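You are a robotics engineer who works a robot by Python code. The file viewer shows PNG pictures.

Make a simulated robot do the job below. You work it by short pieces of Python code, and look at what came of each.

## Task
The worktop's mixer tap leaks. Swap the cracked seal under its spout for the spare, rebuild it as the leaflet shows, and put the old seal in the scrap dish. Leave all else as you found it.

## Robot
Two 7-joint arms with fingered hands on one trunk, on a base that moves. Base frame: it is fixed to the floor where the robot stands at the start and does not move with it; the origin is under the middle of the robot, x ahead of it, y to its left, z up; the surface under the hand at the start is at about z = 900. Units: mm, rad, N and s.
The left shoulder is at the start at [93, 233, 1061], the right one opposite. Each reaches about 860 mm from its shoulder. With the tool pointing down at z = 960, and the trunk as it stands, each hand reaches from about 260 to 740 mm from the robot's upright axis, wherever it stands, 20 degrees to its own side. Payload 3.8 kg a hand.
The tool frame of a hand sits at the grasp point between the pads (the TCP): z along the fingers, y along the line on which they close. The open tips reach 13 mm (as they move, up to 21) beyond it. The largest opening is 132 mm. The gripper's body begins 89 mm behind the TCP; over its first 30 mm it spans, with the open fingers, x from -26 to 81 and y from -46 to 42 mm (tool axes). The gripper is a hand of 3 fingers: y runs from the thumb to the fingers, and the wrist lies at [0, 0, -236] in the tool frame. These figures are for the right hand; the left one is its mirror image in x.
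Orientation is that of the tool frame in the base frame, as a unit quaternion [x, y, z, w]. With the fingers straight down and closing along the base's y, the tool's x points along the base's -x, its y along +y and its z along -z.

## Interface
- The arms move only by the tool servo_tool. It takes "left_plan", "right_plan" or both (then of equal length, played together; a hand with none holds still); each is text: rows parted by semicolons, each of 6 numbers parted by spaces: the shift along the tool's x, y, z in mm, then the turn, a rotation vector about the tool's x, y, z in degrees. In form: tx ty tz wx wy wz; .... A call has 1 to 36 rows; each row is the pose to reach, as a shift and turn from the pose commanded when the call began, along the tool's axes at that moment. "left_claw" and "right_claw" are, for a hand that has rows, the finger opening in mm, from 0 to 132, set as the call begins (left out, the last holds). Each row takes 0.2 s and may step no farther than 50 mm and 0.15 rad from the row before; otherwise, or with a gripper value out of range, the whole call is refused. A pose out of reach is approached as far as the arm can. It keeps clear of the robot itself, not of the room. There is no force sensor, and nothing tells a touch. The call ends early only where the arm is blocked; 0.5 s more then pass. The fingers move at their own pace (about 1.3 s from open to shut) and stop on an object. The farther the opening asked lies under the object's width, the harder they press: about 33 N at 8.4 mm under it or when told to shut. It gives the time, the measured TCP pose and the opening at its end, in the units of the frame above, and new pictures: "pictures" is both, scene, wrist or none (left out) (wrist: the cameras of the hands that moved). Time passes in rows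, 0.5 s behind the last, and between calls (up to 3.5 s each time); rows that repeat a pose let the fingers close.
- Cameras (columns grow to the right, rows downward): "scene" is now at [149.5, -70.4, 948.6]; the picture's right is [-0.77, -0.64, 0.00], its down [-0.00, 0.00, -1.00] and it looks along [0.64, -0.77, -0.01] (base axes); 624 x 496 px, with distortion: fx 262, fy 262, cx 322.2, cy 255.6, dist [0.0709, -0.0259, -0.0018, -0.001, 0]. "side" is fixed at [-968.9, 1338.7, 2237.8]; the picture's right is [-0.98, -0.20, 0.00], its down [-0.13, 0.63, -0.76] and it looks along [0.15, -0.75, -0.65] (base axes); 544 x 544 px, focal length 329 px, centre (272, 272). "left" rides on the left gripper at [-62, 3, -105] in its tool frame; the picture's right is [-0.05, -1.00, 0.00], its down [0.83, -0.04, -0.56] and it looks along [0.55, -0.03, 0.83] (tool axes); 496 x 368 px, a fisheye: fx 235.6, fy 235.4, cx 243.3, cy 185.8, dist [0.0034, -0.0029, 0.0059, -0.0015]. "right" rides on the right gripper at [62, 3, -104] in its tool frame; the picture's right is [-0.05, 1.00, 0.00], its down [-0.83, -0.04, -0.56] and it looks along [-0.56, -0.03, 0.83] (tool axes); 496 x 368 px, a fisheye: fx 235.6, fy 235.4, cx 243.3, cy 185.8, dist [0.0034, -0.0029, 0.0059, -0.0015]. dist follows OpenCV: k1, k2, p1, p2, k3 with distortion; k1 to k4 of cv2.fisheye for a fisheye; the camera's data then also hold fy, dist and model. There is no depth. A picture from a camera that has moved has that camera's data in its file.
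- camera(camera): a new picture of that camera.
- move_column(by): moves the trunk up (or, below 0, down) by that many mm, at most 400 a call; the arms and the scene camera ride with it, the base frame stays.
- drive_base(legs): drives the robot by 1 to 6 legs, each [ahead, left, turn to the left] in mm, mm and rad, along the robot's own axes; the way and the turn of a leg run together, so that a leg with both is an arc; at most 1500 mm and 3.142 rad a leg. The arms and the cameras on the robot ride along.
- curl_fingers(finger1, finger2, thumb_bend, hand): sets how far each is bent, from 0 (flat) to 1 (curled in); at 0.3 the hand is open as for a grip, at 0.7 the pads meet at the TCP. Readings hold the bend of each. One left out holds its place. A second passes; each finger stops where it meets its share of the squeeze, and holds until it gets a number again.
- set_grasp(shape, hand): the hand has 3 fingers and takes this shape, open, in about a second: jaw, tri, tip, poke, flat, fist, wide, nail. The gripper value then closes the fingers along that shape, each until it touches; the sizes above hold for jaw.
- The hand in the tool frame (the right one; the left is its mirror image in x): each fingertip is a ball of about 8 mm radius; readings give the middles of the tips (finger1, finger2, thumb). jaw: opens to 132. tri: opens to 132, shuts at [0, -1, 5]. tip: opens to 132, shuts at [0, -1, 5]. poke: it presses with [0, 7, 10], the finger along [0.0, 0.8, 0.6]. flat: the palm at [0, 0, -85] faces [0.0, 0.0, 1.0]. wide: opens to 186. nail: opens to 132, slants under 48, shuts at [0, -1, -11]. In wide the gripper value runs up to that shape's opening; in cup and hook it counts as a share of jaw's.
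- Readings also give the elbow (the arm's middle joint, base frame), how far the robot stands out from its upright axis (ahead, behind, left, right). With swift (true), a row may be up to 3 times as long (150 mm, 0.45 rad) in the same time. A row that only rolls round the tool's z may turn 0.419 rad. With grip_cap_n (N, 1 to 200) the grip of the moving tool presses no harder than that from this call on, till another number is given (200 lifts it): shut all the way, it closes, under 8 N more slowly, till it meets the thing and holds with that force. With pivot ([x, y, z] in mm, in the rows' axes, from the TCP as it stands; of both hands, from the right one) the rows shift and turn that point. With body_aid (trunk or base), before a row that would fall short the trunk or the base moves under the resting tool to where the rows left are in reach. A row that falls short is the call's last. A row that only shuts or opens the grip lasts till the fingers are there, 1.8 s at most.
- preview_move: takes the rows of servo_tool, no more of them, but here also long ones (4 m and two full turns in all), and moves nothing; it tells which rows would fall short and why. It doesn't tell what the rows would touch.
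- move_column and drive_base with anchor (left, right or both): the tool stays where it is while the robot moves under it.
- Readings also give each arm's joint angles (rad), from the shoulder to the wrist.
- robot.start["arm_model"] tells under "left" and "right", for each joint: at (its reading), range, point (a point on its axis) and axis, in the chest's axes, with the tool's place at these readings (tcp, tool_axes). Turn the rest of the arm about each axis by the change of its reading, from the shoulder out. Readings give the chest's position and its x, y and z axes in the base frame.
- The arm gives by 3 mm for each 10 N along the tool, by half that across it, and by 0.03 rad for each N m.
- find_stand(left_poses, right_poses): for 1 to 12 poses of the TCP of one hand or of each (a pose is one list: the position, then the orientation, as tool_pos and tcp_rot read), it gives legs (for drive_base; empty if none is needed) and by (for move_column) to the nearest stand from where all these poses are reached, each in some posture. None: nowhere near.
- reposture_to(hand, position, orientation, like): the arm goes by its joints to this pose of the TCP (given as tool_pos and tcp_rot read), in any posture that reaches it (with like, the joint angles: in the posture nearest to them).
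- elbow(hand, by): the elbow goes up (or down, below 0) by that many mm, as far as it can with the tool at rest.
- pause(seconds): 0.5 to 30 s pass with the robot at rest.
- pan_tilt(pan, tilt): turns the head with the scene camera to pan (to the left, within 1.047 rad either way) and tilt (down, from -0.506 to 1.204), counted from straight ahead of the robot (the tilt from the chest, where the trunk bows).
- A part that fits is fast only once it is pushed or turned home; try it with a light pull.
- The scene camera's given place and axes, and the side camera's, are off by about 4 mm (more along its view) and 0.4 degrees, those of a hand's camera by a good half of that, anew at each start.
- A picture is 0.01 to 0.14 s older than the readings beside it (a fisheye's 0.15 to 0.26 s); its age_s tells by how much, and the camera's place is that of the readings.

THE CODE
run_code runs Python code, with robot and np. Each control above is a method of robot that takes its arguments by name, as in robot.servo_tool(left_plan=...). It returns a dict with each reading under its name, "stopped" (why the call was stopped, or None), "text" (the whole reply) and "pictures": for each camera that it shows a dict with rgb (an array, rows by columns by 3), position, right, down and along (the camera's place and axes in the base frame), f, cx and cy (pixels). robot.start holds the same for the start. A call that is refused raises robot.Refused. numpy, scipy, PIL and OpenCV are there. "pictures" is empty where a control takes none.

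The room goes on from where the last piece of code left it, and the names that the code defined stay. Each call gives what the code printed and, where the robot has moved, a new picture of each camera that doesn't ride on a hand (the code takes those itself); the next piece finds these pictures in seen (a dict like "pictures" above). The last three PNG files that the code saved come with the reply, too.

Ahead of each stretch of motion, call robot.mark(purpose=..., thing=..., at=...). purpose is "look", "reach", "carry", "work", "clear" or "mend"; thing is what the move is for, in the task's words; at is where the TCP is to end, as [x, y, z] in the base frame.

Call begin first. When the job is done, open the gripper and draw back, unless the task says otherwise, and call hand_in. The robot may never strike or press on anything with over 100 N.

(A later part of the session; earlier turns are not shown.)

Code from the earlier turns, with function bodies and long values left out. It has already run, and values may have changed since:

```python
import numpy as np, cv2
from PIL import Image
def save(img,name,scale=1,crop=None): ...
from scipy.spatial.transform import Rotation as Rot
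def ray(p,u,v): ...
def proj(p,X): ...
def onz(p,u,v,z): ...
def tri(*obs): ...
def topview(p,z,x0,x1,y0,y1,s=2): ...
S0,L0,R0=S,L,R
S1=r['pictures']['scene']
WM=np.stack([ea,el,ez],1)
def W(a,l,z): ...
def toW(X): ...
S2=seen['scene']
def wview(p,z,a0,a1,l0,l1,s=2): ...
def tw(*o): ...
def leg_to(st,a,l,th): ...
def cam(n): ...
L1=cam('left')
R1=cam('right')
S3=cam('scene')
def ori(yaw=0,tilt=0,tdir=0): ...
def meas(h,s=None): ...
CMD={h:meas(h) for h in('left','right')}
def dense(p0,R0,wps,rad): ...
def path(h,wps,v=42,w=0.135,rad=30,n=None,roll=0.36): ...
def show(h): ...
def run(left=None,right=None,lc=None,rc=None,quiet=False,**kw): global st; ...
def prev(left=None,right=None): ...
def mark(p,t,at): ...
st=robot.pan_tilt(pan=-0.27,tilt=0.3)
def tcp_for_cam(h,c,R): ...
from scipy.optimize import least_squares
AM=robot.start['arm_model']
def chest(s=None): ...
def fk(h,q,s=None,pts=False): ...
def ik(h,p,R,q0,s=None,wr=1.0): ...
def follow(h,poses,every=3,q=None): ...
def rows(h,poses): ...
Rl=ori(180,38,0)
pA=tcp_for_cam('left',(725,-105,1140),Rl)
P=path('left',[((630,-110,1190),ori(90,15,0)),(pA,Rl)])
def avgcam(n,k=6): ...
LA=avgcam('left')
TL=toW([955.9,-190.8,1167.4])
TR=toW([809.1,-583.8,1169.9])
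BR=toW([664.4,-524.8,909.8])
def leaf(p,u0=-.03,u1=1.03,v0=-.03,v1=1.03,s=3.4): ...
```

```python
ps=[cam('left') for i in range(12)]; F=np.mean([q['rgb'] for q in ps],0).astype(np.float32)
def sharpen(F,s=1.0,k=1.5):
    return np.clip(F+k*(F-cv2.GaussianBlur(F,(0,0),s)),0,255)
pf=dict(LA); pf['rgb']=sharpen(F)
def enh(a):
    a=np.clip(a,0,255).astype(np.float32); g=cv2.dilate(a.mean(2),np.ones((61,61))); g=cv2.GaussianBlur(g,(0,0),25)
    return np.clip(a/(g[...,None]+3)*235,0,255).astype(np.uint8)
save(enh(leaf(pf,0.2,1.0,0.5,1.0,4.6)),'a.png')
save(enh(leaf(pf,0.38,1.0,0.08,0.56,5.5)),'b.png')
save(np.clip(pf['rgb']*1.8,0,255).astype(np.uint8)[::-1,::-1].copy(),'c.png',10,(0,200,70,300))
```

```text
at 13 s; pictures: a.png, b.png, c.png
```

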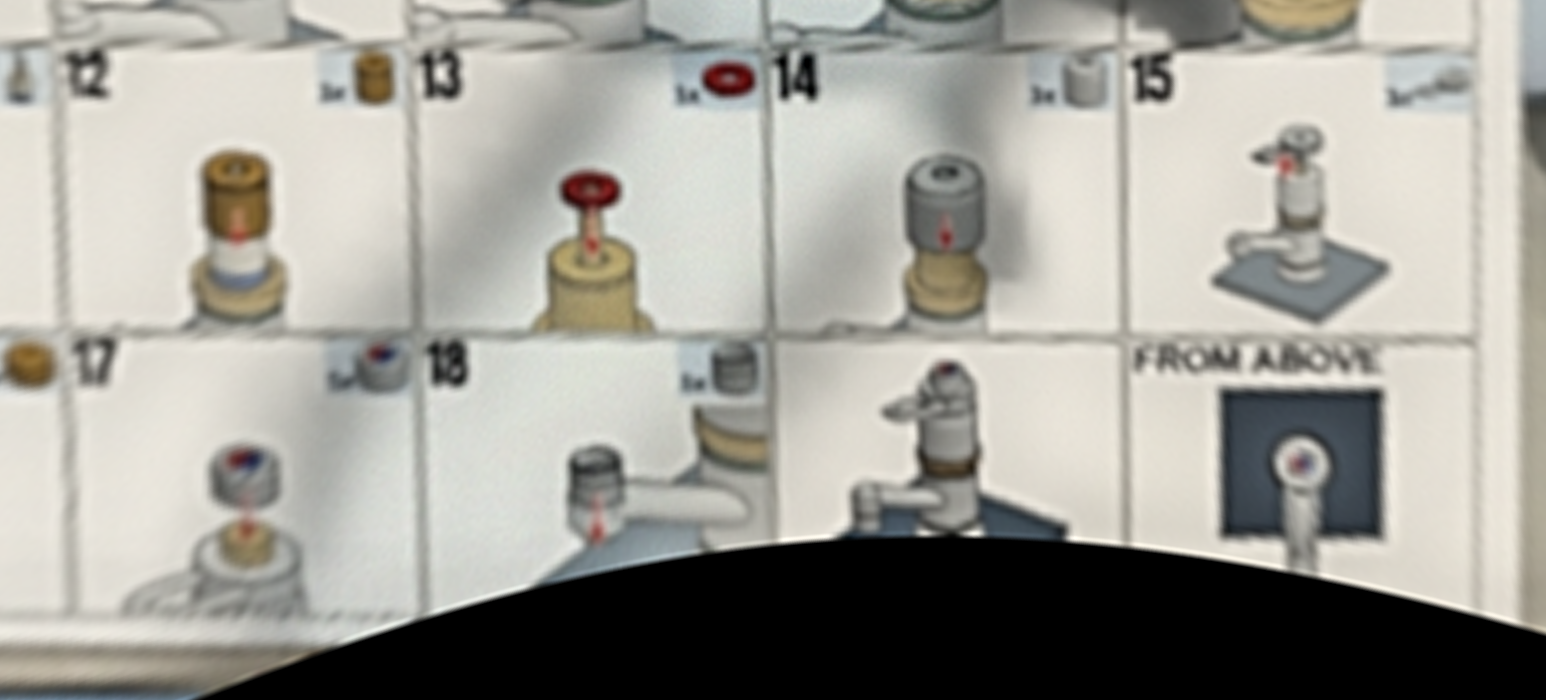

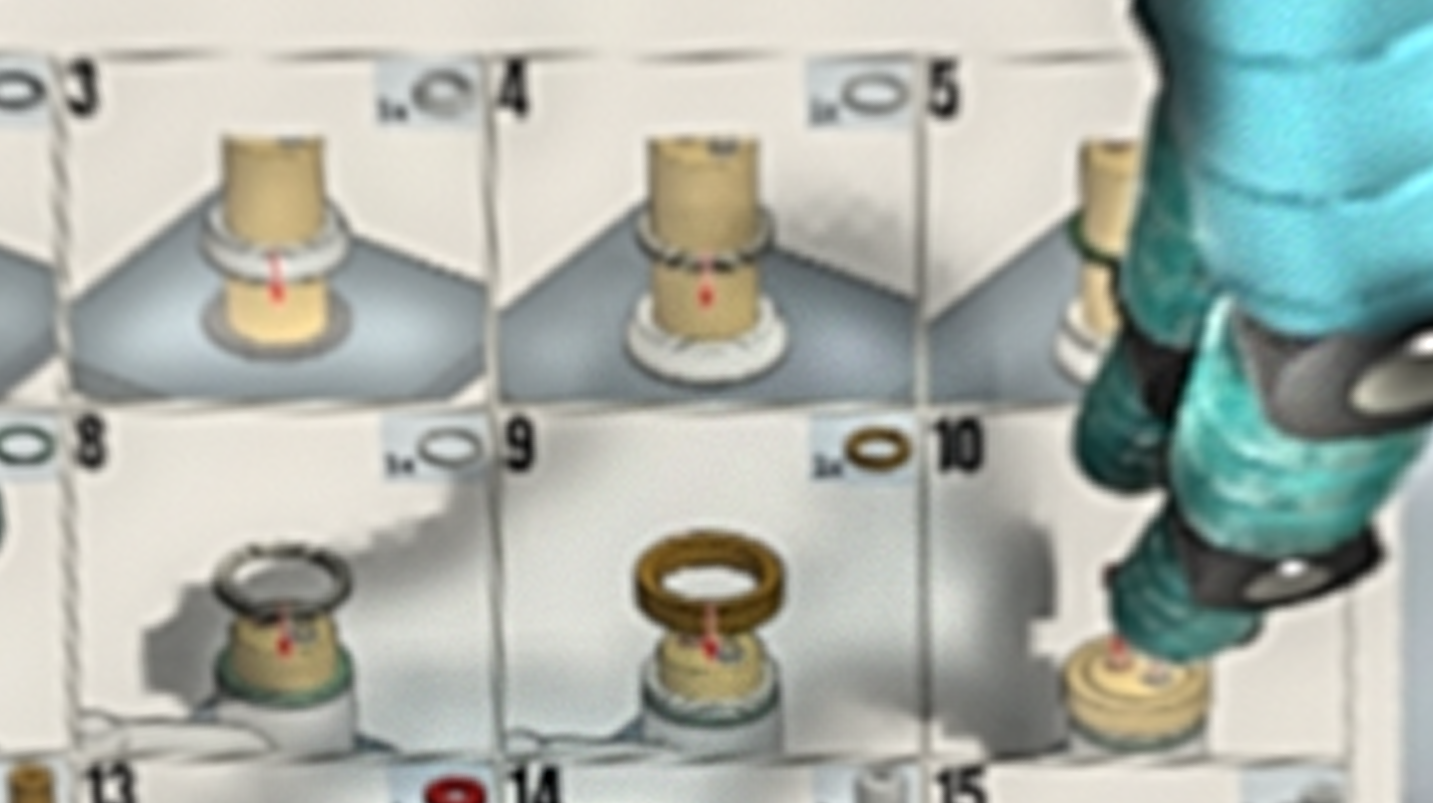

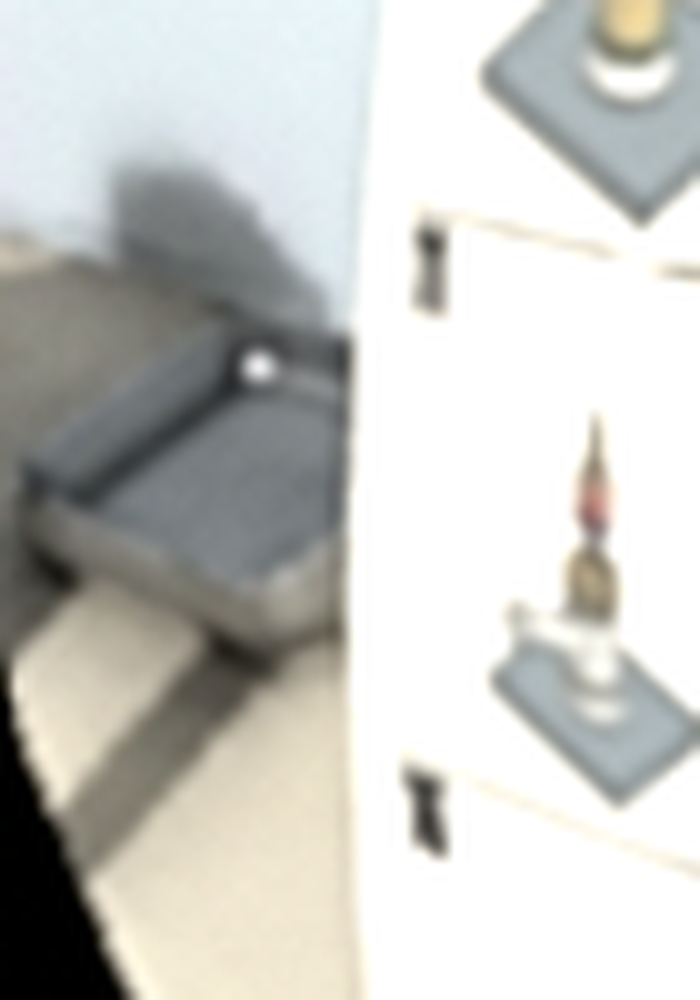

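```python
from PIL import ImageDraw
def zoom(p,box,s,name=None,grid=10,draw=None,gain=1):
    a=np.clip(p['rgb'].astype(float)*gain,0,255).astype(np.uint8)
    im=Image.fromarray(a).crop(box); im=im.resize((im.width*s,im.height*s),Image.BICUBIC); d=ImageDraw.Draw(im)
    f=lambda u,v:((u-box[0]+.5)*s,(v-box[1]+.5)*s)
    if grid:
        for u in range(-(-box[0]//grid)*grid,box[2],grid): x=f(u,0)[0]; d.line([(x,0),(x,7)],fill='yellow'); d.text((x-8,8),str(u),fill='yellow')
        for v in range(-(-box[1]//grid)*grid,box[3],grid): y=f(0,v)[1]; d.line([(0,y),(7,y)],fill='yellow'); d.text((9,y-5),str(v),fill='yellow')
    for P,col in draw or []:
        for u,v in proj(p,np.atleast_2d(P)@WM.T): x,y=f(u,v); d.ellipse([x-1,y-1,x+1,y+1],fill=col)
    if name: im.save(name)
    return im
def circ(c,r,n=60,R=np.eye(3)):
    t=np.linspace(0,2*np.pi,n,endpoint=False); return np.array(c)+np.stack([r*np.cos(t),r*np.sin(t),0*t],-1)@R.T
def hcat(ims,name):
    Wd=sum(i.width for i in ims); H=max(i.height for i in ims); o=Image.new('RGB',(Wd,H)); x=0
    for i in ims: o.paste(i,(x,0)); x+=i.width
    o.save(name)
print('cap top',tw((L1,304,138.3),(R0,303.6,243.7),(R1,437.3,174.5),(S3,303.3,273),(S2,579.5,268.5)))
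print('cap top hands',tw((L1,304,138.3),(R0,303.6,243.7),(R1,437.3,174.5)))
hcat([zoom(L1,(250,70,330,170),8),zoom(R0,(260,160,340,260),8)],'a.png')
S4a=avgcam('scene')
zoom(S4a,(250,145,370,375),7,'b.png')
hcat([zoom(S0,(280,140,340,290),9),zoom(S3,(260,260,350,496),6)],'c.png')
```

```text
cap top (array([ 514.2, -195.7, 1093.2]), [2.6, 2.0, 4.7, 3.5, 3.4])
cap top hands (array([ 514.7, -195.2, 1088.4]), [0.5, 1.2, 1.2])
at 13 s; pictures: a.png, b.png, c.png
```

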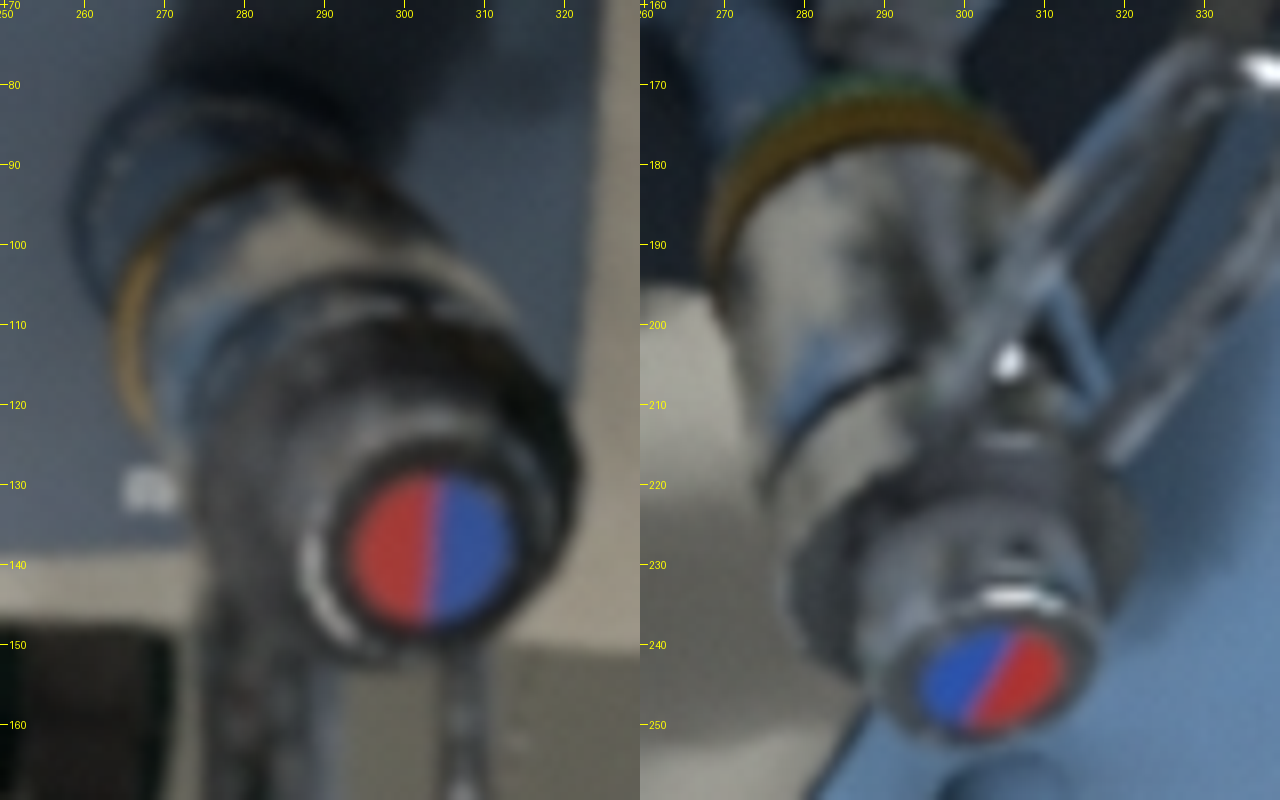

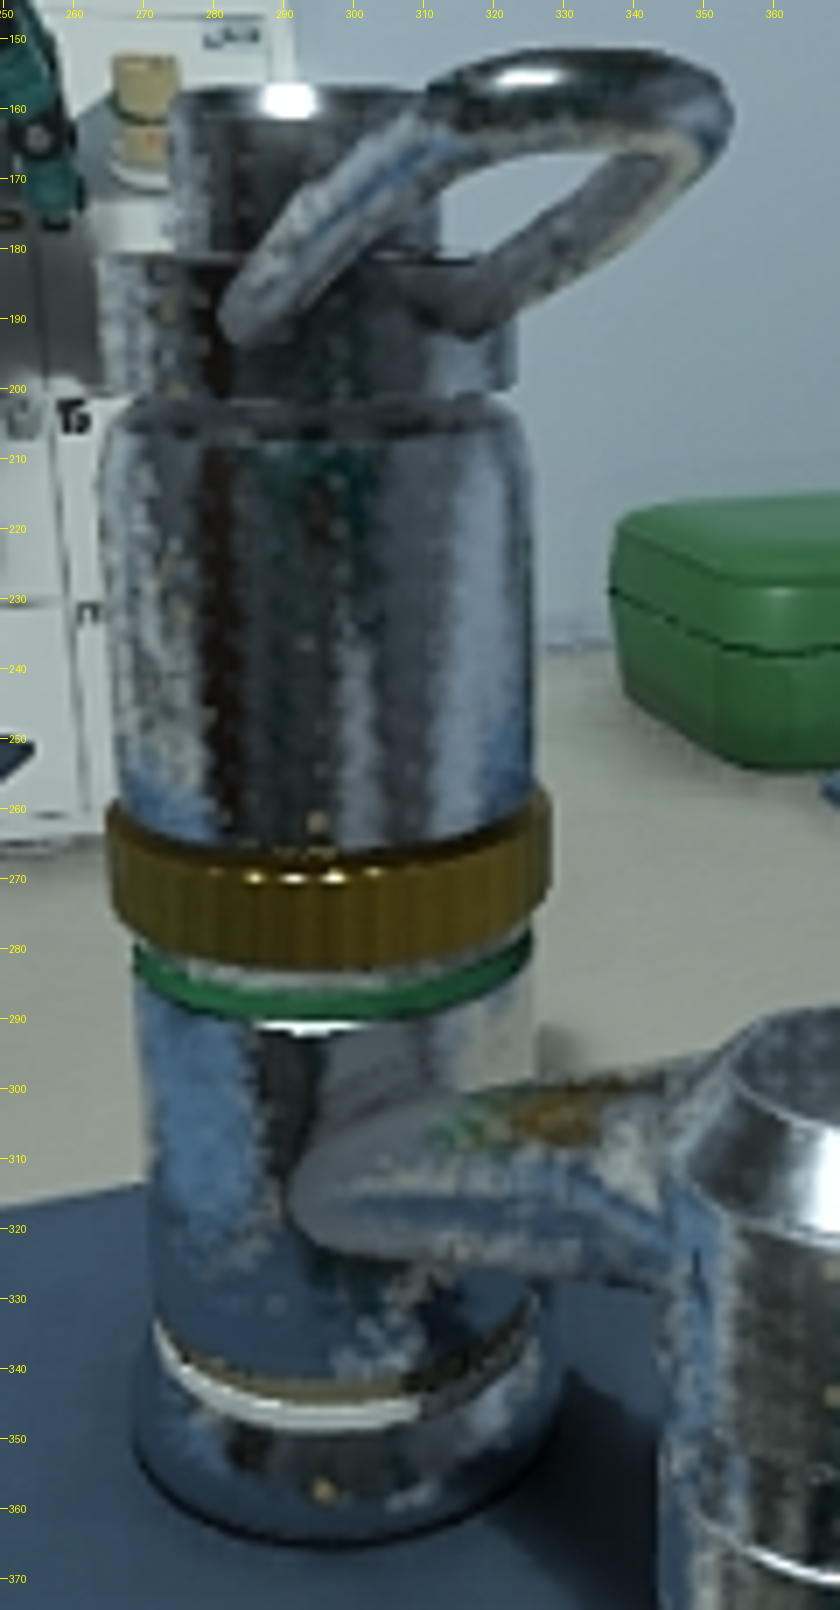

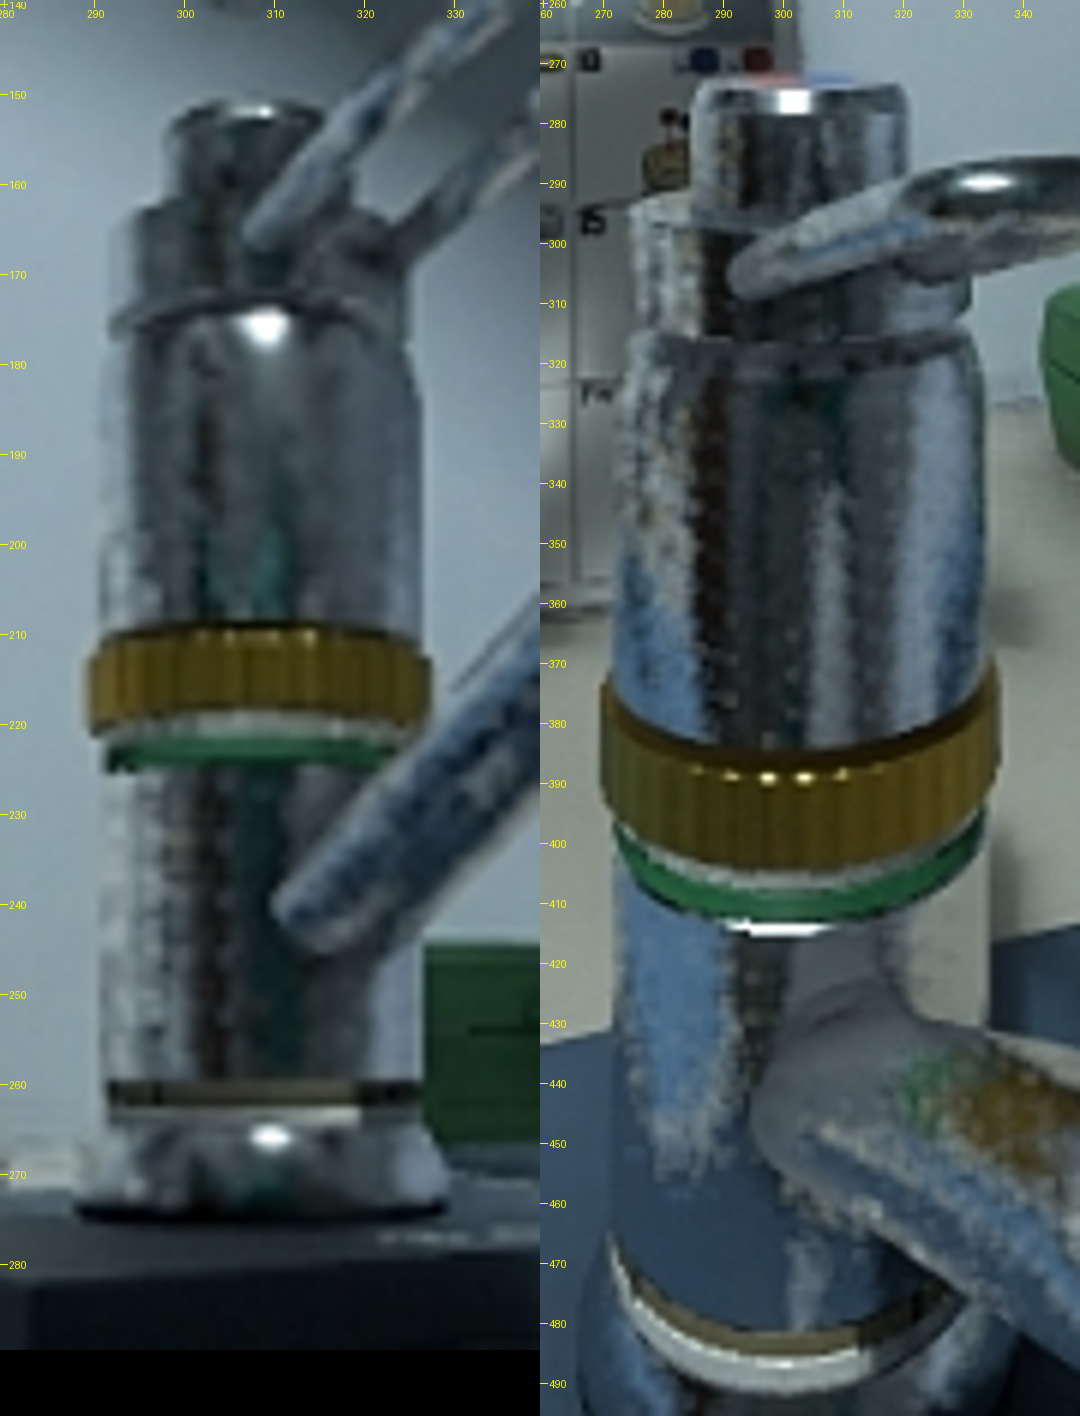

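```python
AX=np.array([514.5,-195.2])
def T(z,da=0,dl=0): return np.array([AX[0]+da,AX[1]+dl,z])
RLw=ori(90,45,-90); pLw=np.array([514,-65,1050.])
PL=path('left',[((660,-30,1090),ori(135,28,-45)),(pLw,RLw)],rad=80)
PR=path('right',[(T(1230,-20,-80),ori(0)),(T(1135),ori(0))],rad=70)
N=max(len(PL),len(PR)); print(len(PL),len(PR))
PR=path('right',[(T(1230,-20,-80),ori(0)),(T(1135),ori(0))],rad=70,n=N+4)
prev(left=PL,right=PR)
follow('left',PL); follow('right',PR)
```

```text
14 11
18 rows: right hand would fall short: row 17, 18 (row 17: joint 2, 3 at its end (1 is at the shoulder); short by 18.0 mm and 0.0 rad; another posture of the arm reaches the last pose; with body_aid the robot looks for a place from which the rows are in reach)
left fingertips at the last pose, as now bent (base frame): [[390.0, -210.0, 1038.0], [385.0, -226.0, 1055.0], [527.0, -269.0, 1047.0]]
right fingertips at the last pose, as now bent (base frame): [[428.0, -287.0, 1129.0], [450.0, -296.0, 1129.0], [387.0, -431.0, 1130.0]]
0 [ 1.9   0.42 -1.47  0.73 -1.72  1.1   2.31] 0.0 [ 436.   80. 1264.]
3 [ 1.84  0.81 -1.4   1.32 -1.62  1.1   2.11] 0.0 [ 418.  204. 1278.]
6 [ 1.76  1.02 -1.32  1.61 -1.43  1.13  1.76] 0.0 [ 389.  270. 1273.]
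9 [ 1.59  1.17 -1.2   1.83 -1.28  0.99  1.4 ] 0.0 [ 358.  320. 1245.]
12 [ 1.4   1.22 -1.09  1.94 -1.09  0.94  0.97] 0.0 [ 341.  343. 1211.]
13 [ 1.37  1.22 -1.07  1.96 -1.06  0.94  0.9 ] 0.0 [ 339.  345. 1205.]
0 [ 2.27  0.13  1.4   1.74  0.95  2.01 -0.06] 0.0 [ 384. -278. 1368.]
3 [ 2.33 -0.07  1.5   1.8   0.97  2.01  0.12] 0.0 [ 362. -216. 1358.]
6 [ 2.41 -0.24  1.63  1.8   1.01  2.01  0.35] 0.0 [ 331. -165. 1347.]
9 [ 2.5  -0.37  1.79  1.73  1.09  2.01  0.61] 0.0 [ 300. -131. 1337.]
12 [ 2.72 -0.4   2.21  1.66  1.09  1.82  0.91] 0.0 [ 255. -112. 1361.]
15 [ 2.83 -0.4   2.56  1.65  1.08  1.61  1.11] 0.0 [ 233. -105. 1368.]
17 [ 2.77 -0.4   2.57  1.59  1.12  1.62  1.15] 11.6 [ 246. -107. 1360.]
at 13 s; pictures: scene, side
```

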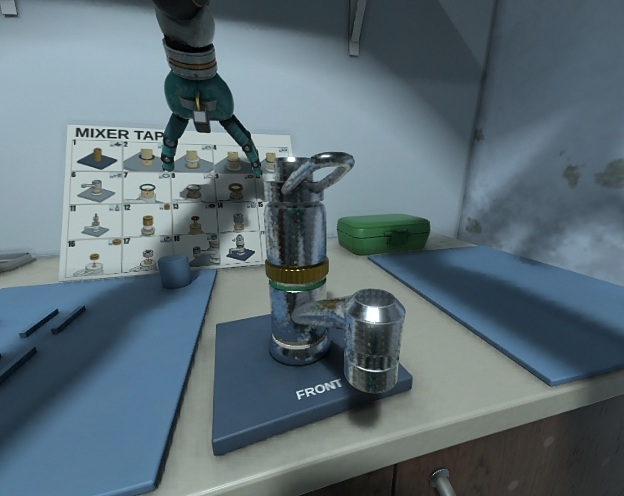

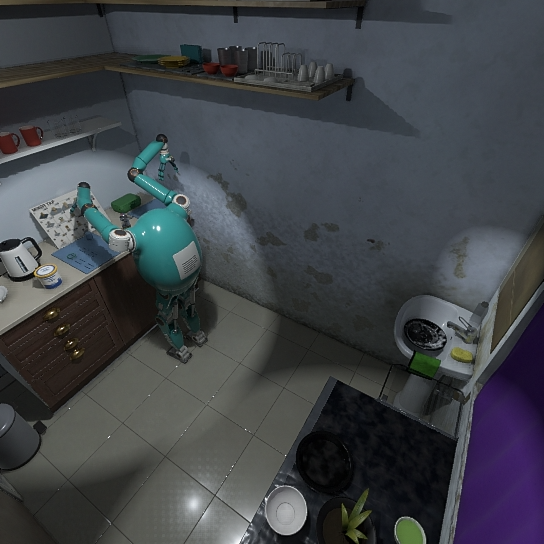

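```python
for z in(1150,):
  for q0 in([1.99,0.6,-1.1,1.35,-1.3,1.9,2.3],[2.2,0.5,-0.7,1.5,-0.8,1.7,2.3]):
    q,e=ik('right',T(z),ori(0),np.array(q0),wr=0.3); print(np.round(q,2),e,np.round(fk('right',q,pts=True)[2][3]))
    qa=np.array(st['right_joint angles'])
    for s in np.linspace(0,1,7):
        p,R,P=fk('right',qa+(q-qa)*s,pts=True); print('   ',np.round(p),np.round(R[:,2],2),np.round(P[3]),np.round(P[5]))
qR=q
```

```text
[ 1.91  0.81 -1.13  1.63 -1.24  1.81  2.86] 0.000502667187282816 [ 408. -463. 1307.]
    [ 387. -549. 1276.] [ 0. -0. -1.] [ 386. -286. 1369.] [ 386. -549. 1512.]
    [ 247. -557. 1362.] [-0.28 -0.19 -0.94] [ 392. -317. 1371.] [ 314. -512. 1584.]
    [ 145. -462. 1432.] [-0.55 -0.13 -0.82] [ 397. -345. 1367.] [ 276. -432. 1627.]
    [ 133. -306. 1451.] [-0.64  0.11 -0.76] [ 402. -372. 1359.] [ 284. -332. 1631.]
    [ 221. -168. 1400.] [-0.5   0.32 -0.81] [ 407. -400. 1346.] [ 339. -242. 1591.]
    [ 371. -120. 1287.] [-0.23  0.3  -0.93] [ 410. -429. 1328.] [ 425. -190. 1506.]
    [ 515. -195. 1150.] [-0. -0. -1.] [ 408. -463. 1307.] [ 515. -195. 1386.]
[ 1.95  0.83 -1.18  1.63 -1.21  1.77  2.85] 0.00046086559752830307 [ 404. -464. 1317.]
    [ 387. -549. 1276.] [ 0. -0. -1.] [ 386. -286. 1369.] [ 386. -549. 1512.]
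    [ 245. -559. 1365.] [-0.28 -0.21 -0.94] [ 390. -317. 1373.] [ 310. -510. 1587.]
    [ 139. -462. 1435.] [-0.55 -0.15 -0.82] [ 394. -346. 1372.] [ 268. -427. 1630.]
    [ 125. -303. 1453.] [-0.64  0.09 -0.76] [ 399. -372. 1365.] [ 276. -324. 1634.]
    [ 214. -162. 1400.] [-0.5   0.3  -0.81] [ 403. -400. 1353.] [ 333. -233. 1592.]
    [ 367. -116. 1287.] [-0.23  0.29 -0.93] [ 405. -430. 1337.] [ 422. -184. 1506.]
    [ 515. -195. 1150.] [-0. -0. -1.] [ 404. -464. 1317.] [ 515. -195. 1386.]
at 13 s; pictures: none, as the robot has not moved
```

```python
mark('clear','leaflet',pLw)
run(left=PL)
def quat(R): return [float(x) for x in Rot.from_matrix(WM@R).as_quat()]
q,e=ik('right',T(1185),ori(180),np.array([2.0,0.7,-1.1,1.6,-1.2,1.8,-0.3]),wr=0.3); print(q,e)
mark('reach','index cap of the tap',T(1185))
try:
    st=robot.reposture_to(hand='right',position=[float(x) for x in W(*T(1185))],orientation=quat(ori(180)),like=[float(x) for x in q])
    print(st['text']); CMD['right']=(T(1185),ori(180)); show('right')
except robot.Refused as ex: print('REF',ex)
L2=avgcam('left');R2=avgcam('right')
save(L2['rgb'],'l.png',2); save(R2['rgb'],'r.png',2)
```

```text
STOPPED None ["left joints allow a turn about the tool's z of: [4.014, -3.316]"]
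t 15.9 rows 14
left pos [ 512.2  -65.4 1050.5] err [-1.8 -0.4  0.5] rot err(W,deg) [-0.15 -0.32  0.26] open 131.9 jaw 
   tips [[-11.9, 74.4, 4.5], [11.4, 73.7, 4.8], [-0.4, -75.4, 3.7]] J [1.384, 1.229, -1.077, 1.977, -1.066, 0.929, 0.916] elbow [ 339.  348. 1208.]
[ 1.977  0.81  -1.119  1.558 -1.196  1.86  -0.305] 3.257075311758435e-05
t: 22.7
left_tool_pos: [457.2, -239.4, 1049.3]
left_tcp_rot: [-0.526, 0.759, -0.219, -0.314]
left_opening: 131.9
left_shape: jaw
left_bend: [0.3, 0.3, 0.3]
left_fingertips: [[-11.9, 74.4, 4.5], [11.4, 73.7, 4.8], [-0.4, -75.4, 3.7]]
left_joint angles: [1.384, 1.223, -1.077, 1.967, -1.059, 0.937, 0.904]
left_elbow: [439.1, 203.4, 1202.7]
right_tool_pos: [414.7, -361.9, 1184.2]
right_tcp_rot: [0.984, -0.176, -0.002, -0.002]
right_opening: 132.1
right_shape: jaw
right_bend: [0.3, 0.3, 0.3]
right_fingertips: [[12.3, 74.1, 4.8], [-12.6, 74.1, 4.0], [-0.2, -75.3, 4.0]]
right_joint angles: [1.986, 0.815, -1.129, 1.557, -1.183, 1.854, -0.309]
right_elbow: [218.0, -567.1, 1326.7]
trunk travel left (down, up): [-477.0, 4.0]
robot x, y, heading: [41.8, -154.6, -0.357]
stands out: [511.0, 280.0, 541.0, 393.0]
chest position: [26.7, -148.6, 1181.8]
chest axes: [[0.927, -0.3469, -0.1422], [0.3505, 0.9366, -0.0001], [0.1332, -0.0498, 0.9898]]
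head pan, tilt: [-0.269, 0.3]
right pos [ 514.6 -195.2 1184.2] err [ 0.1  0.  -0.8] rot err(W,deg) [0.19 0.27 0.06] open 132.1 jaw 
   tips [[12.3, 74.1, 4.8], [-12.6, 74.1, 4.0], [-0.2, -75.3, 4.0]] J [1.986, 0.815, -1.129, 1.557, -1.183, 1.854, -0.309] elbow [ 402. -456. 1327.]
at 23 s; pictures: scene, side, l.png, r.png
```

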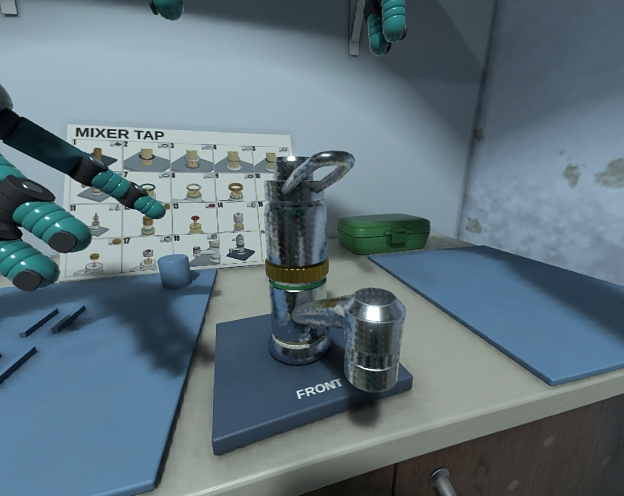

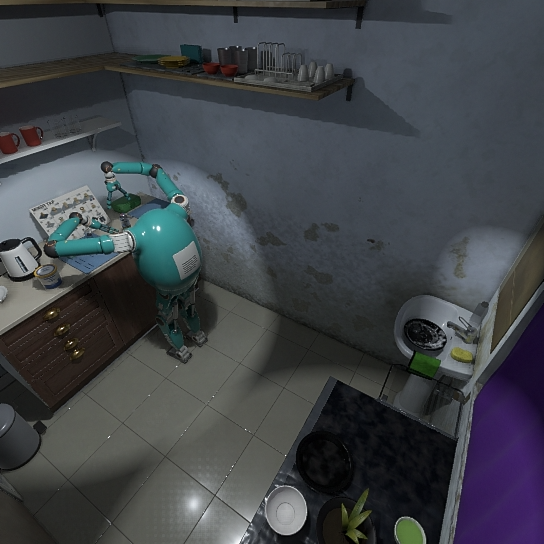

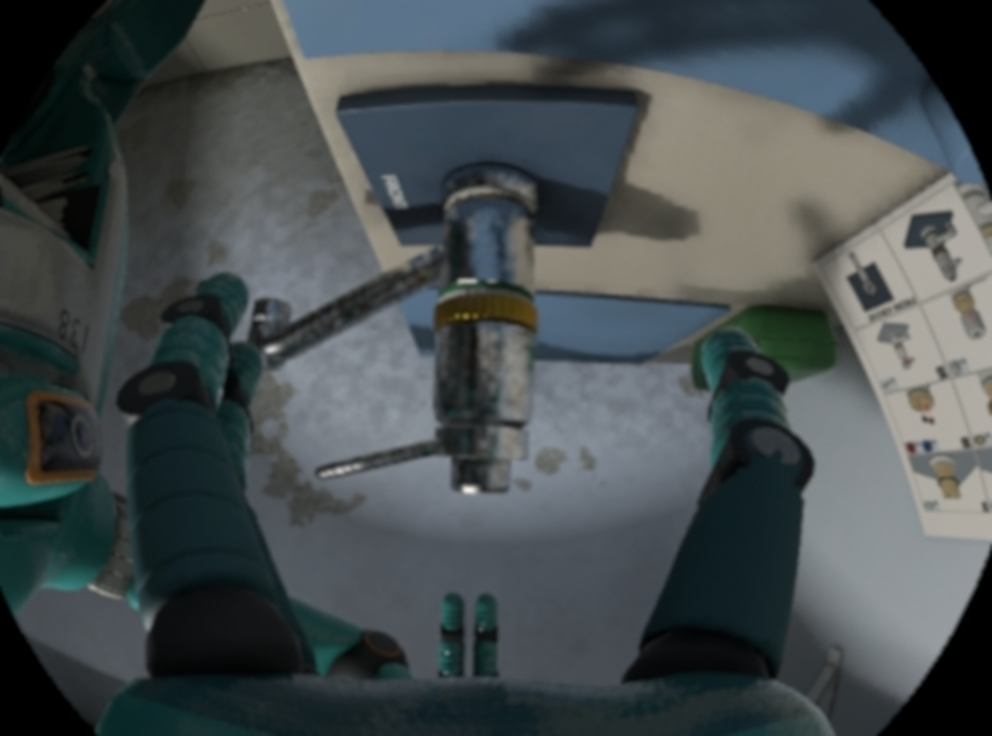

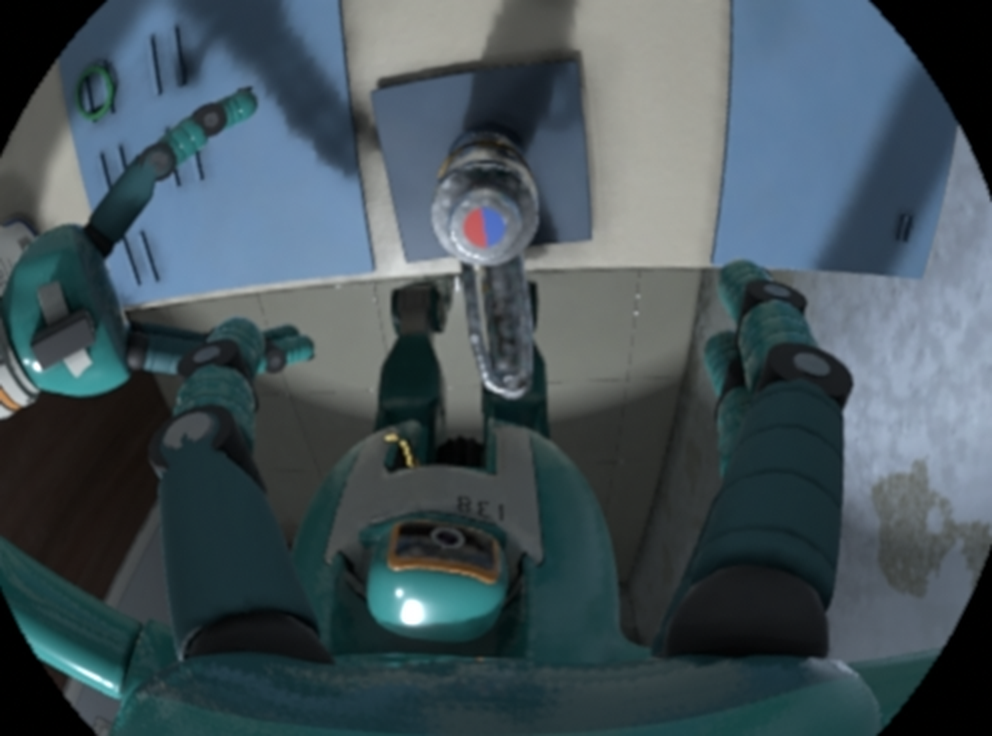

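```python
from scipy.ndimage import map_coordinates
S5=avgcam('scene')
PICS={'S0':('scene',S0),'S1':('scene',S1),'S2':('scene',S2),'S3':('scene',S3),'S4':('scene',S5),'L0':('left',L0),'L1':('left',L1),'L2':('left',L2),'R0':('right',R0),'R1':('right',R1),'R2':('right',R2)}
MOUNT={k:np.zeros(6) for k in('scene','left','right')}
def corr(p,d):
    B=np.stack([p['right'],p['down'],p['along']],1).astype(float); U,_,Vt=np.linalg.svd(B); B=U@Vt
    B2=B@Rot.from_rotvec(np.radians(d[3:6])).as_matrix(); q=dict(p)
    q['position']=np.array(p['position'])+B@d[:3]; q['right'],q['down'],q['along']=B2.T; return q
G=dict(z0=901,psi=0,pa0=434,pa1=594,pl0=-275,pl1=-115,pz=914,la0=424,la1=804,ll0=-88,ll1=217,mz=908,ra0=424,ra1=804,rl0=-707,rl1=-402,ta=514.5,tl=-195.2,cz=1090,cr=9,nr=27,nz0=999,nz1=1011)
def rz(P,psi):
    c,s=np.cos(np.radians(psi)),np.sin(np.radians(psi)); P=np.array(P,float); d=P[...,:2]-[514,-195]
    P[...,0]=514+c*d[...,0]-s*d[...,1]; P[...,1]=-195+s*d[...,0]+c*d[...,1]; return P
def boxsil(c,a0,a1,l0,l1,zt,z0,n=24):
    t=np.linspace(.08,.92,n); out=[]
    for (A,B,vis) in(((a0,l0),(a0,l1),c[0]<a0),((a1,l0),(a1,l1),c[0]>a1),((a0,l0),(a1,l0),c[1]<l0),((a0,l1),(a1,l1),c[1]>l1)):
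        z=z0 if vis else zt; A=np.r_[A,z];B=np.r_[B,z]; P=A+t[:,None]*(B-A); out.append((P,P+(B-A)*0.002))
    return out
def model(g,c):
    E=boxsil(c,g['pa0'],g['pa1'],g['pl0'],g['pl1'],g['pz'],g['z0'])+boxsil(c,g['la0'],g['la1'],g['ll0'],g['ll1'],g['mz'],g['z0'])+boxsil(c,g['ra0'],g['ra1'],g['rl0'],g['rl1'],g['mz'],g['z0'])
    return rz(np.concatenate([e[0] for e in E]),g['psi']),rz(np.concatenate([e[1] for e in E]),g['psi'])
def pw(p,P): return proj(p,np.asarray(P)@WM.T)
def findedges(p,P,P2,rng=4,thr=5,img=None):
    img=p['rgb'].astype(np.float32) if img is None else img
    uv=pw(p,P); t=pw(p,P2)-uv; t/=np.linalg.norm(t,axis=1)[:,None]+1e-12; n=np.stack([-t[:,1],t[:,0]],1)
    s=np.arange(-rng-1,rng+1.01,.25); H,Wd=img.shape[:2]
    prof=0
    for o in(-1,0,1):
        X=uv[:,None,:]+s[None,:,None]*n[:,None,:]+o*t[:,None,:]
        prof=prof+np.stack([map_coordinates(img[...,k],[X[...,1],X[...,0]],order=1,mode='nearest') for k in range(img.shape[2])],-1)/3
    g=np.linalg.norm(prof[:,6:]-prof[:,:-6],axis=2); s2=s[3:-3]; k=g.argmax(1); ok=(g.max(1)>thr*1.5)&(k>1)&(k<len(s2)-2)
    off=np.zeros(len(P))
    for i in np.where(ok)[0]:
        m=(np.abs(s2-s2[k[i]])<1.6); w=np.clip(g[i,m]-.5*g[i,k[i]],0,None); off[i]=(w*s2[m]).sum()/w.sum()
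    ok&=(uv[:,0]>5)&(uv[:,0]<Wd-5)&(uv[:,1]>5)&(uv[:,1]<H-5)&((P@WM.T-p['position'])@p['along']>30)
    if p['model']=='fisheye': ok&=np.hypot(uv[:,0]-p['cx'],uv[:,1]-p['cy'])<235
    return uv+off[:,None]*n,n,ok
ims=[]
for k in('S2','S4','L1','L2','R0','R2'):
    cn,p=PICS[k]; P,_=model(G,toW(p['position'])); ims.append(zoom(p,(0,0,p['rgb'].shape[1],p['rgb'].shape[0]),2,grid=0,draw=[(P,'red')]))
hcat(ims[:2],'a.png');hcat(ims[2:4],'b.png');hcat(ims[4:],'c.png')
```

```text
at 23 s; pictures: b.png, c.png
```

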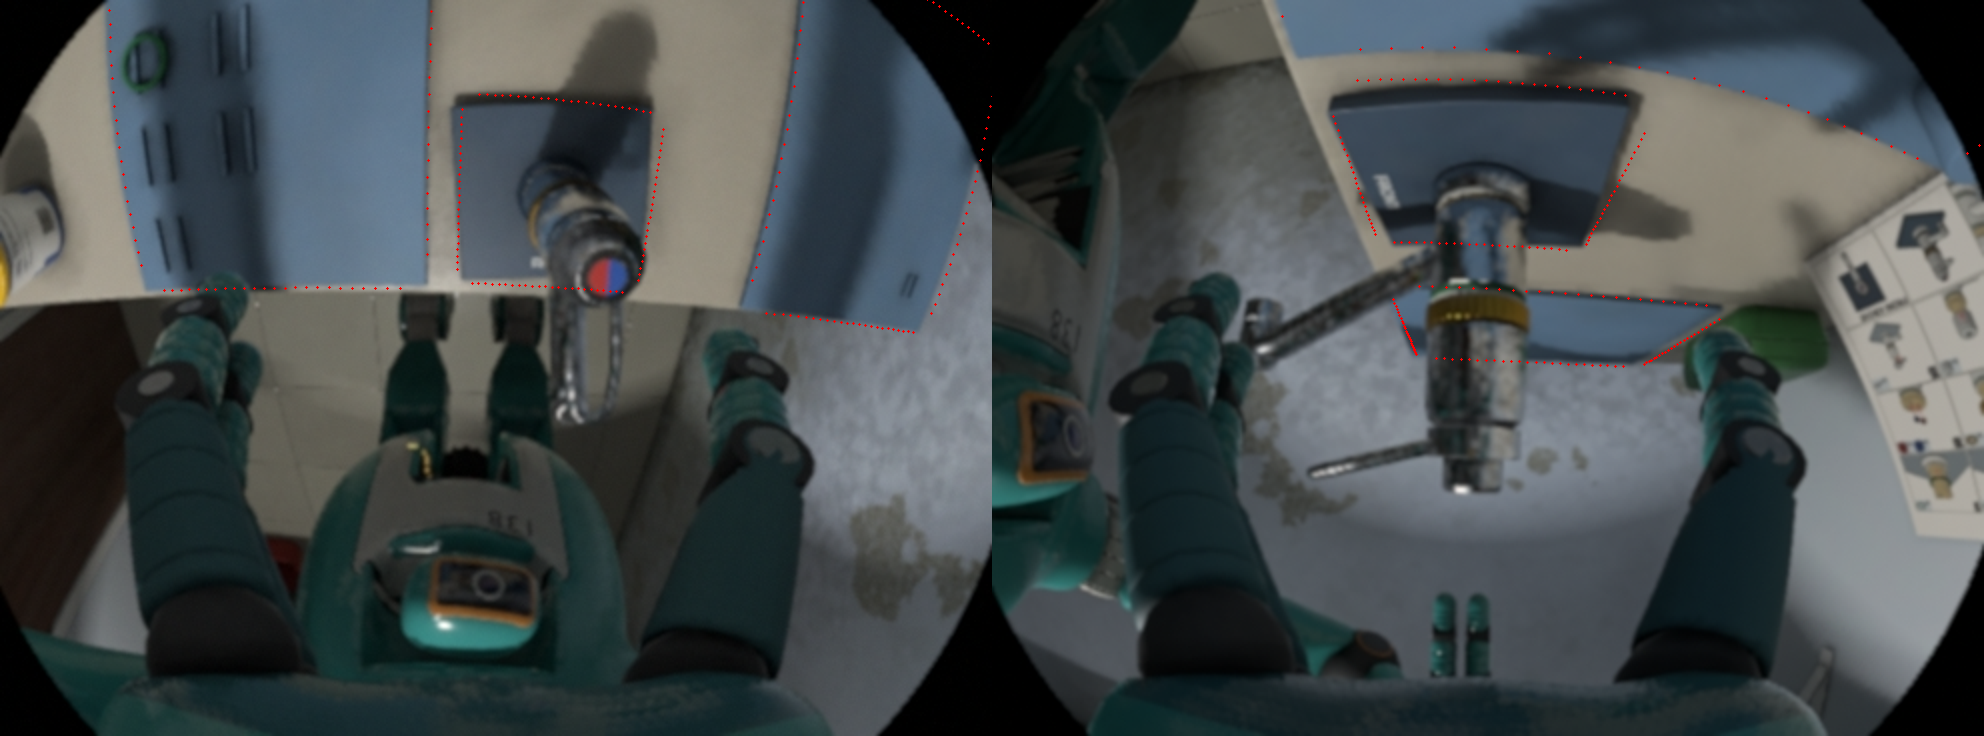

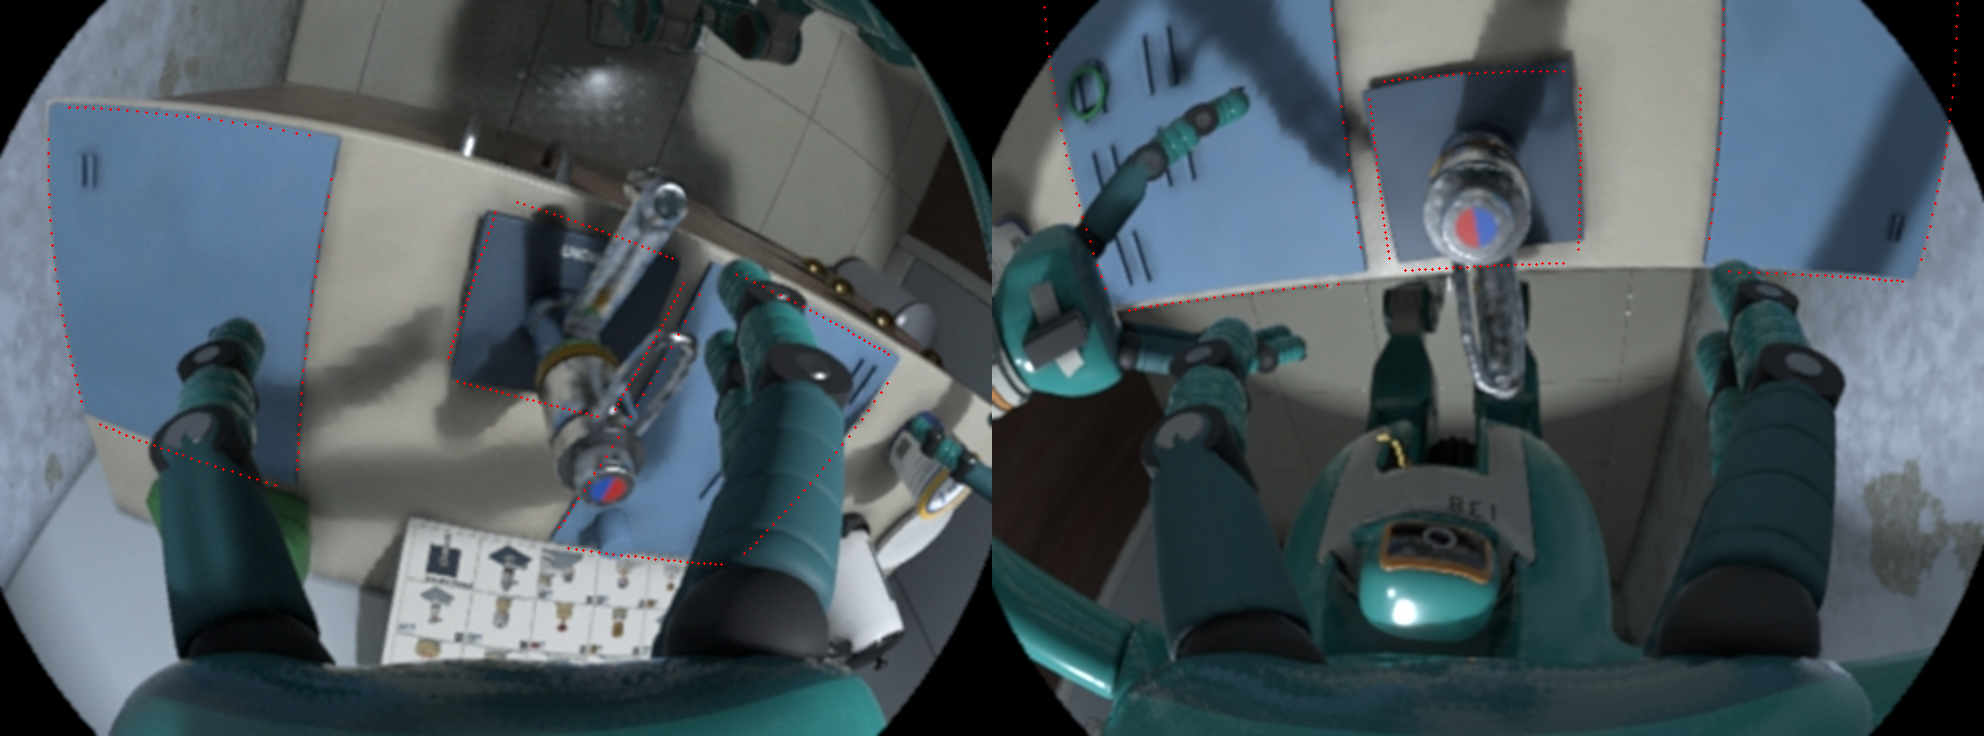

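```python
G.update(ppsi=3.0,pa0=438,pa1=592,pl0=-272,pl1=-117)
def model(g,c):
    cp=rz(np.array(c),-g['ppsi']); E1=boxsil(cp,g['pa0'],g['pa1'],g['pl0'],g['pl1'],g['pz'],g['z0'])
    E=boxsil(c,g['la0'],g['la1'],g['ll0'],g['ll1'],g['mz'],g['z0'])+boxsil(c,g['ra0'],g['ra1'],g['rl0'],g['rl1'],g['mz'],g['z0'])
    return [np.concatenate([rz(np.concatenate([e[k] for e in E1]),g['ppsi']),rz(np.concatenate([e[k] for e in E]),g['psi'])]) for k in(0,1)]
def chroma(p):
    a=p['rgb'].astype(np.float32); return a
def bluish(p,uv):
    a=cv2.GaussianBlur(p['rgb'].astype(np.float32),(0,0),.8); c=np.stack([map_coordinates(a[...,k],[uv[:,1],uv[:,0]],order=1,mode='nearest') for k in range(3)],-1)
    return (c[:,2]-c[:,0])/(c.sum(1)+10),c
def disc(p,uv0):
    a=p['rgb'].astype(float); u0,v0=int(uv0[0]),int(uv0[1]); s=a[v0-20:v0+21,u0-20:u0+21]
    red=s[...,0]-s[...,1]; blue=s[...,2]-s[...,1]
    w=np.clip((red-15)/(red.max()-15)*1.0,0,1)+np.clip((blue-15)/(blue.max()-15),0,1)
    m=np.clip(w*2-0.5,0,1); vv,uu=np.mgrid[v0-20:v0+21,u0-20:u0+21]; m*=np.hypot(uu-u0,vv-v0)<14
    return np.array([(m*uu).sum(),(m*vv).sum()])/m.sum()
CAPUV={'L1':disc(L1,(303,138)),'R0':disc(R0,(303,244)),'R2':disc(R2,(241,113)),'R1':np.array([437.0,174.2])}; print(CAPUV)
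keys=['z0','psi','ppsi','pa0','pa1','pl0','pl1','pz','la0','la1','ll0','ll1','mz','ra0','ra1','rl0','rl1','ta','tl','cz']
names=list(PICS); PD={k:np.zeros(6) for k in names}
def unpack(x):
    g=dict(G); g.update(zip(keys,x[:len(keys)])); i=len(keys); M={c:x[i+6*j:i+6*j+6] for j,c in enumerate(MOUNT)}; i+=18
    return g,M,{k:x[i+6*j:i+6*j+6] for j,k in enumerate(names)}
x=np.r_[[G[k] for k in keys],np.zeros(18+6*len(names))]
for it,rng in enumerate((7,5,3,2.5)):
    g,M,PD=unpack(x); obs={}
    for k,(cn,p) in PICS.items():
        pc=corr(p,M[cn]+PD[k]); P,P2=model(g,toW(p['position'])); uv,n,ok=findedges(pc,P,P2,rng)
        b1,c1=bluish(p,uv+3*n); b2,c2=bluish(p,uv-3*n); ok&=np.abs(b1-b2)>0.07
        for c in(c1,c2): ok&=(c[:,1]-0.5*(c[:,0]+c[:,2]))/(c.sum(1)+10)<0.035
        obs[k]=(uv,n,ok)
    def f(x):
        g,M,PD=unpack(x); r=[]
        for k,(cn,p) in PICS.items():
            pc=corr(p,M[cn]+PD[k]); P,_=model(g,toW(p['position'])); uv,n,ok=obs[k]
            r.append(((pw(pc,P[ok])-uv[ok])*n[ok]).sum(1)/1.0)
            if k in CAPUV: r.append((pw(pc,[g['ta'],g['tl'],g['cz']])-CAPUV[k])/0.3)
            r.append(PD[k]/[.3,.3,.3,.08,.08,.08]*.8)
        for c in M: r.append(M[c]/(np.array([4,4,6,.4,.4,.4]) if c=='scene' else np.array([2.2,2.2,3,.25,.25,.25]))*.8)
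        return np.concatenate(r)
    sol=least_squares(f,x,loss='soft_l1',f_scale=0.8); x=sol.x
    print(it,np.median(np.abs(sol.fun)),{k:int(obs[k][2].sum()) for k in obs})
g,M,PD=unpack(x); print({k:round(g[k],2) for k in keys}); print(M)
for k in PD: print(k,PD[k])
```

```text
{'L1': array([303.316, 138.274]), 'R0': array([303.268, 244.285]), 'R2': array([241.837, 113.235]), 'R1': array([437. , 174.2])}
0 0.3129618656709777 {'S0': 119, 'S1': 85, 'S2': 106, 'S3': 97, 'S4': 133, 'L0': 62, 'L1': 136, 'L2': 141, 'R0': 146, 'R1': 126, 'R2': 123}
1 0.30354539643793 {'S0': 117, 'S1': 90, 'S2': 110, 'S3': 98, 'S4': 147, 'L0': 55, 'L1': 141, 'L2': 148, 'R0': 159, 'R1': 139, 'R2': 132}
2 0.27787897871636297 {'S0': 120, 'S1': 94, 'S2': 108, 'S3': 109, 'S4': 153, 'L0': 55, 'L1': 142, 'L2': 152, 'R0': 154, 'R1': 130, 'R2': 134}
3 0.2708088290219033 {'S0': 119, 'S1': 84, 'S2': 108, 'S3': 109, 'S4': 154, 'L0': 59, 'L1': 147, 'L2': 153, 'R0': 161, 'R1': 135, 'R2': 137}
{'z0': np.float64(900.26), 'psi': np.float64(0.13), 'ppsi': np.float64(4.97), 'pa0': np.float64(441.47), 'pa1': np.float64(592.16), 'pl0': np.float64(-277.11), 'pl1': np.float64(-116.03), 'pz': np.float64(912.5), 'la0': np.float64(419.61), 'la1': np.float64(806.86), 'll0': np.float64(-89.37), 'll1': np.float64(218.71), 'mz': np.float64(906.24), 'ra0': np.float64(420.6), 'ra1': np.float64(799.13), 'rl0': np.float64(-709.73), 'rl1': np.float64(-400.29), 'ta': np.float64(515.98), 'tl': np.float64(-196.04), 'cz': np.float64(1093.5)}
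{'scene': array([ 2.447,  1.49 ,  0.21 , -0.373, -0.215,  0.161]), 'left': array([ 3.146, -1.075, -1.838, -0.185,  0.084,  0.252]), 'right': array([ 1.998,  3.388,  0.821, -0.195, -0.077, -0.026])}
S0 [-0.036 -0.12  -0.032  0.031 -0.072 -0.043]
S1 [ 0.019 -0.037 -0.05   0.025 -0.013  0.071]
S2 [-0.137 -0.01   0.03   0.    -0.007  0.13 ]
S3 [ 0.121  0.098  0.036 -0.031  0.059 -0.037]
S4 [ 0.041  0.075  0.017 -0.039  0.018 -0.053]
L0 [ 0.112 -0.395  0.14   0.065 -0.007 -0.038]
L1 [-0.265  0.24  -0.127 -0.102 -0.013  0.113]
L2 [ 0.14   0.033 -0.026 -0.003  0.031 -0.013]
R0 [-0.216 -0.363 -0.267  0.211 -0.056  0.093]
R1 [ 0.174  0.257  0.102 -0.038  0.395 -0.196]
R2 [ 0.053  0.072  0.12  -0.08  -0.046  0.011]
at 23 s; pictures: none, as the robot has not moved
```

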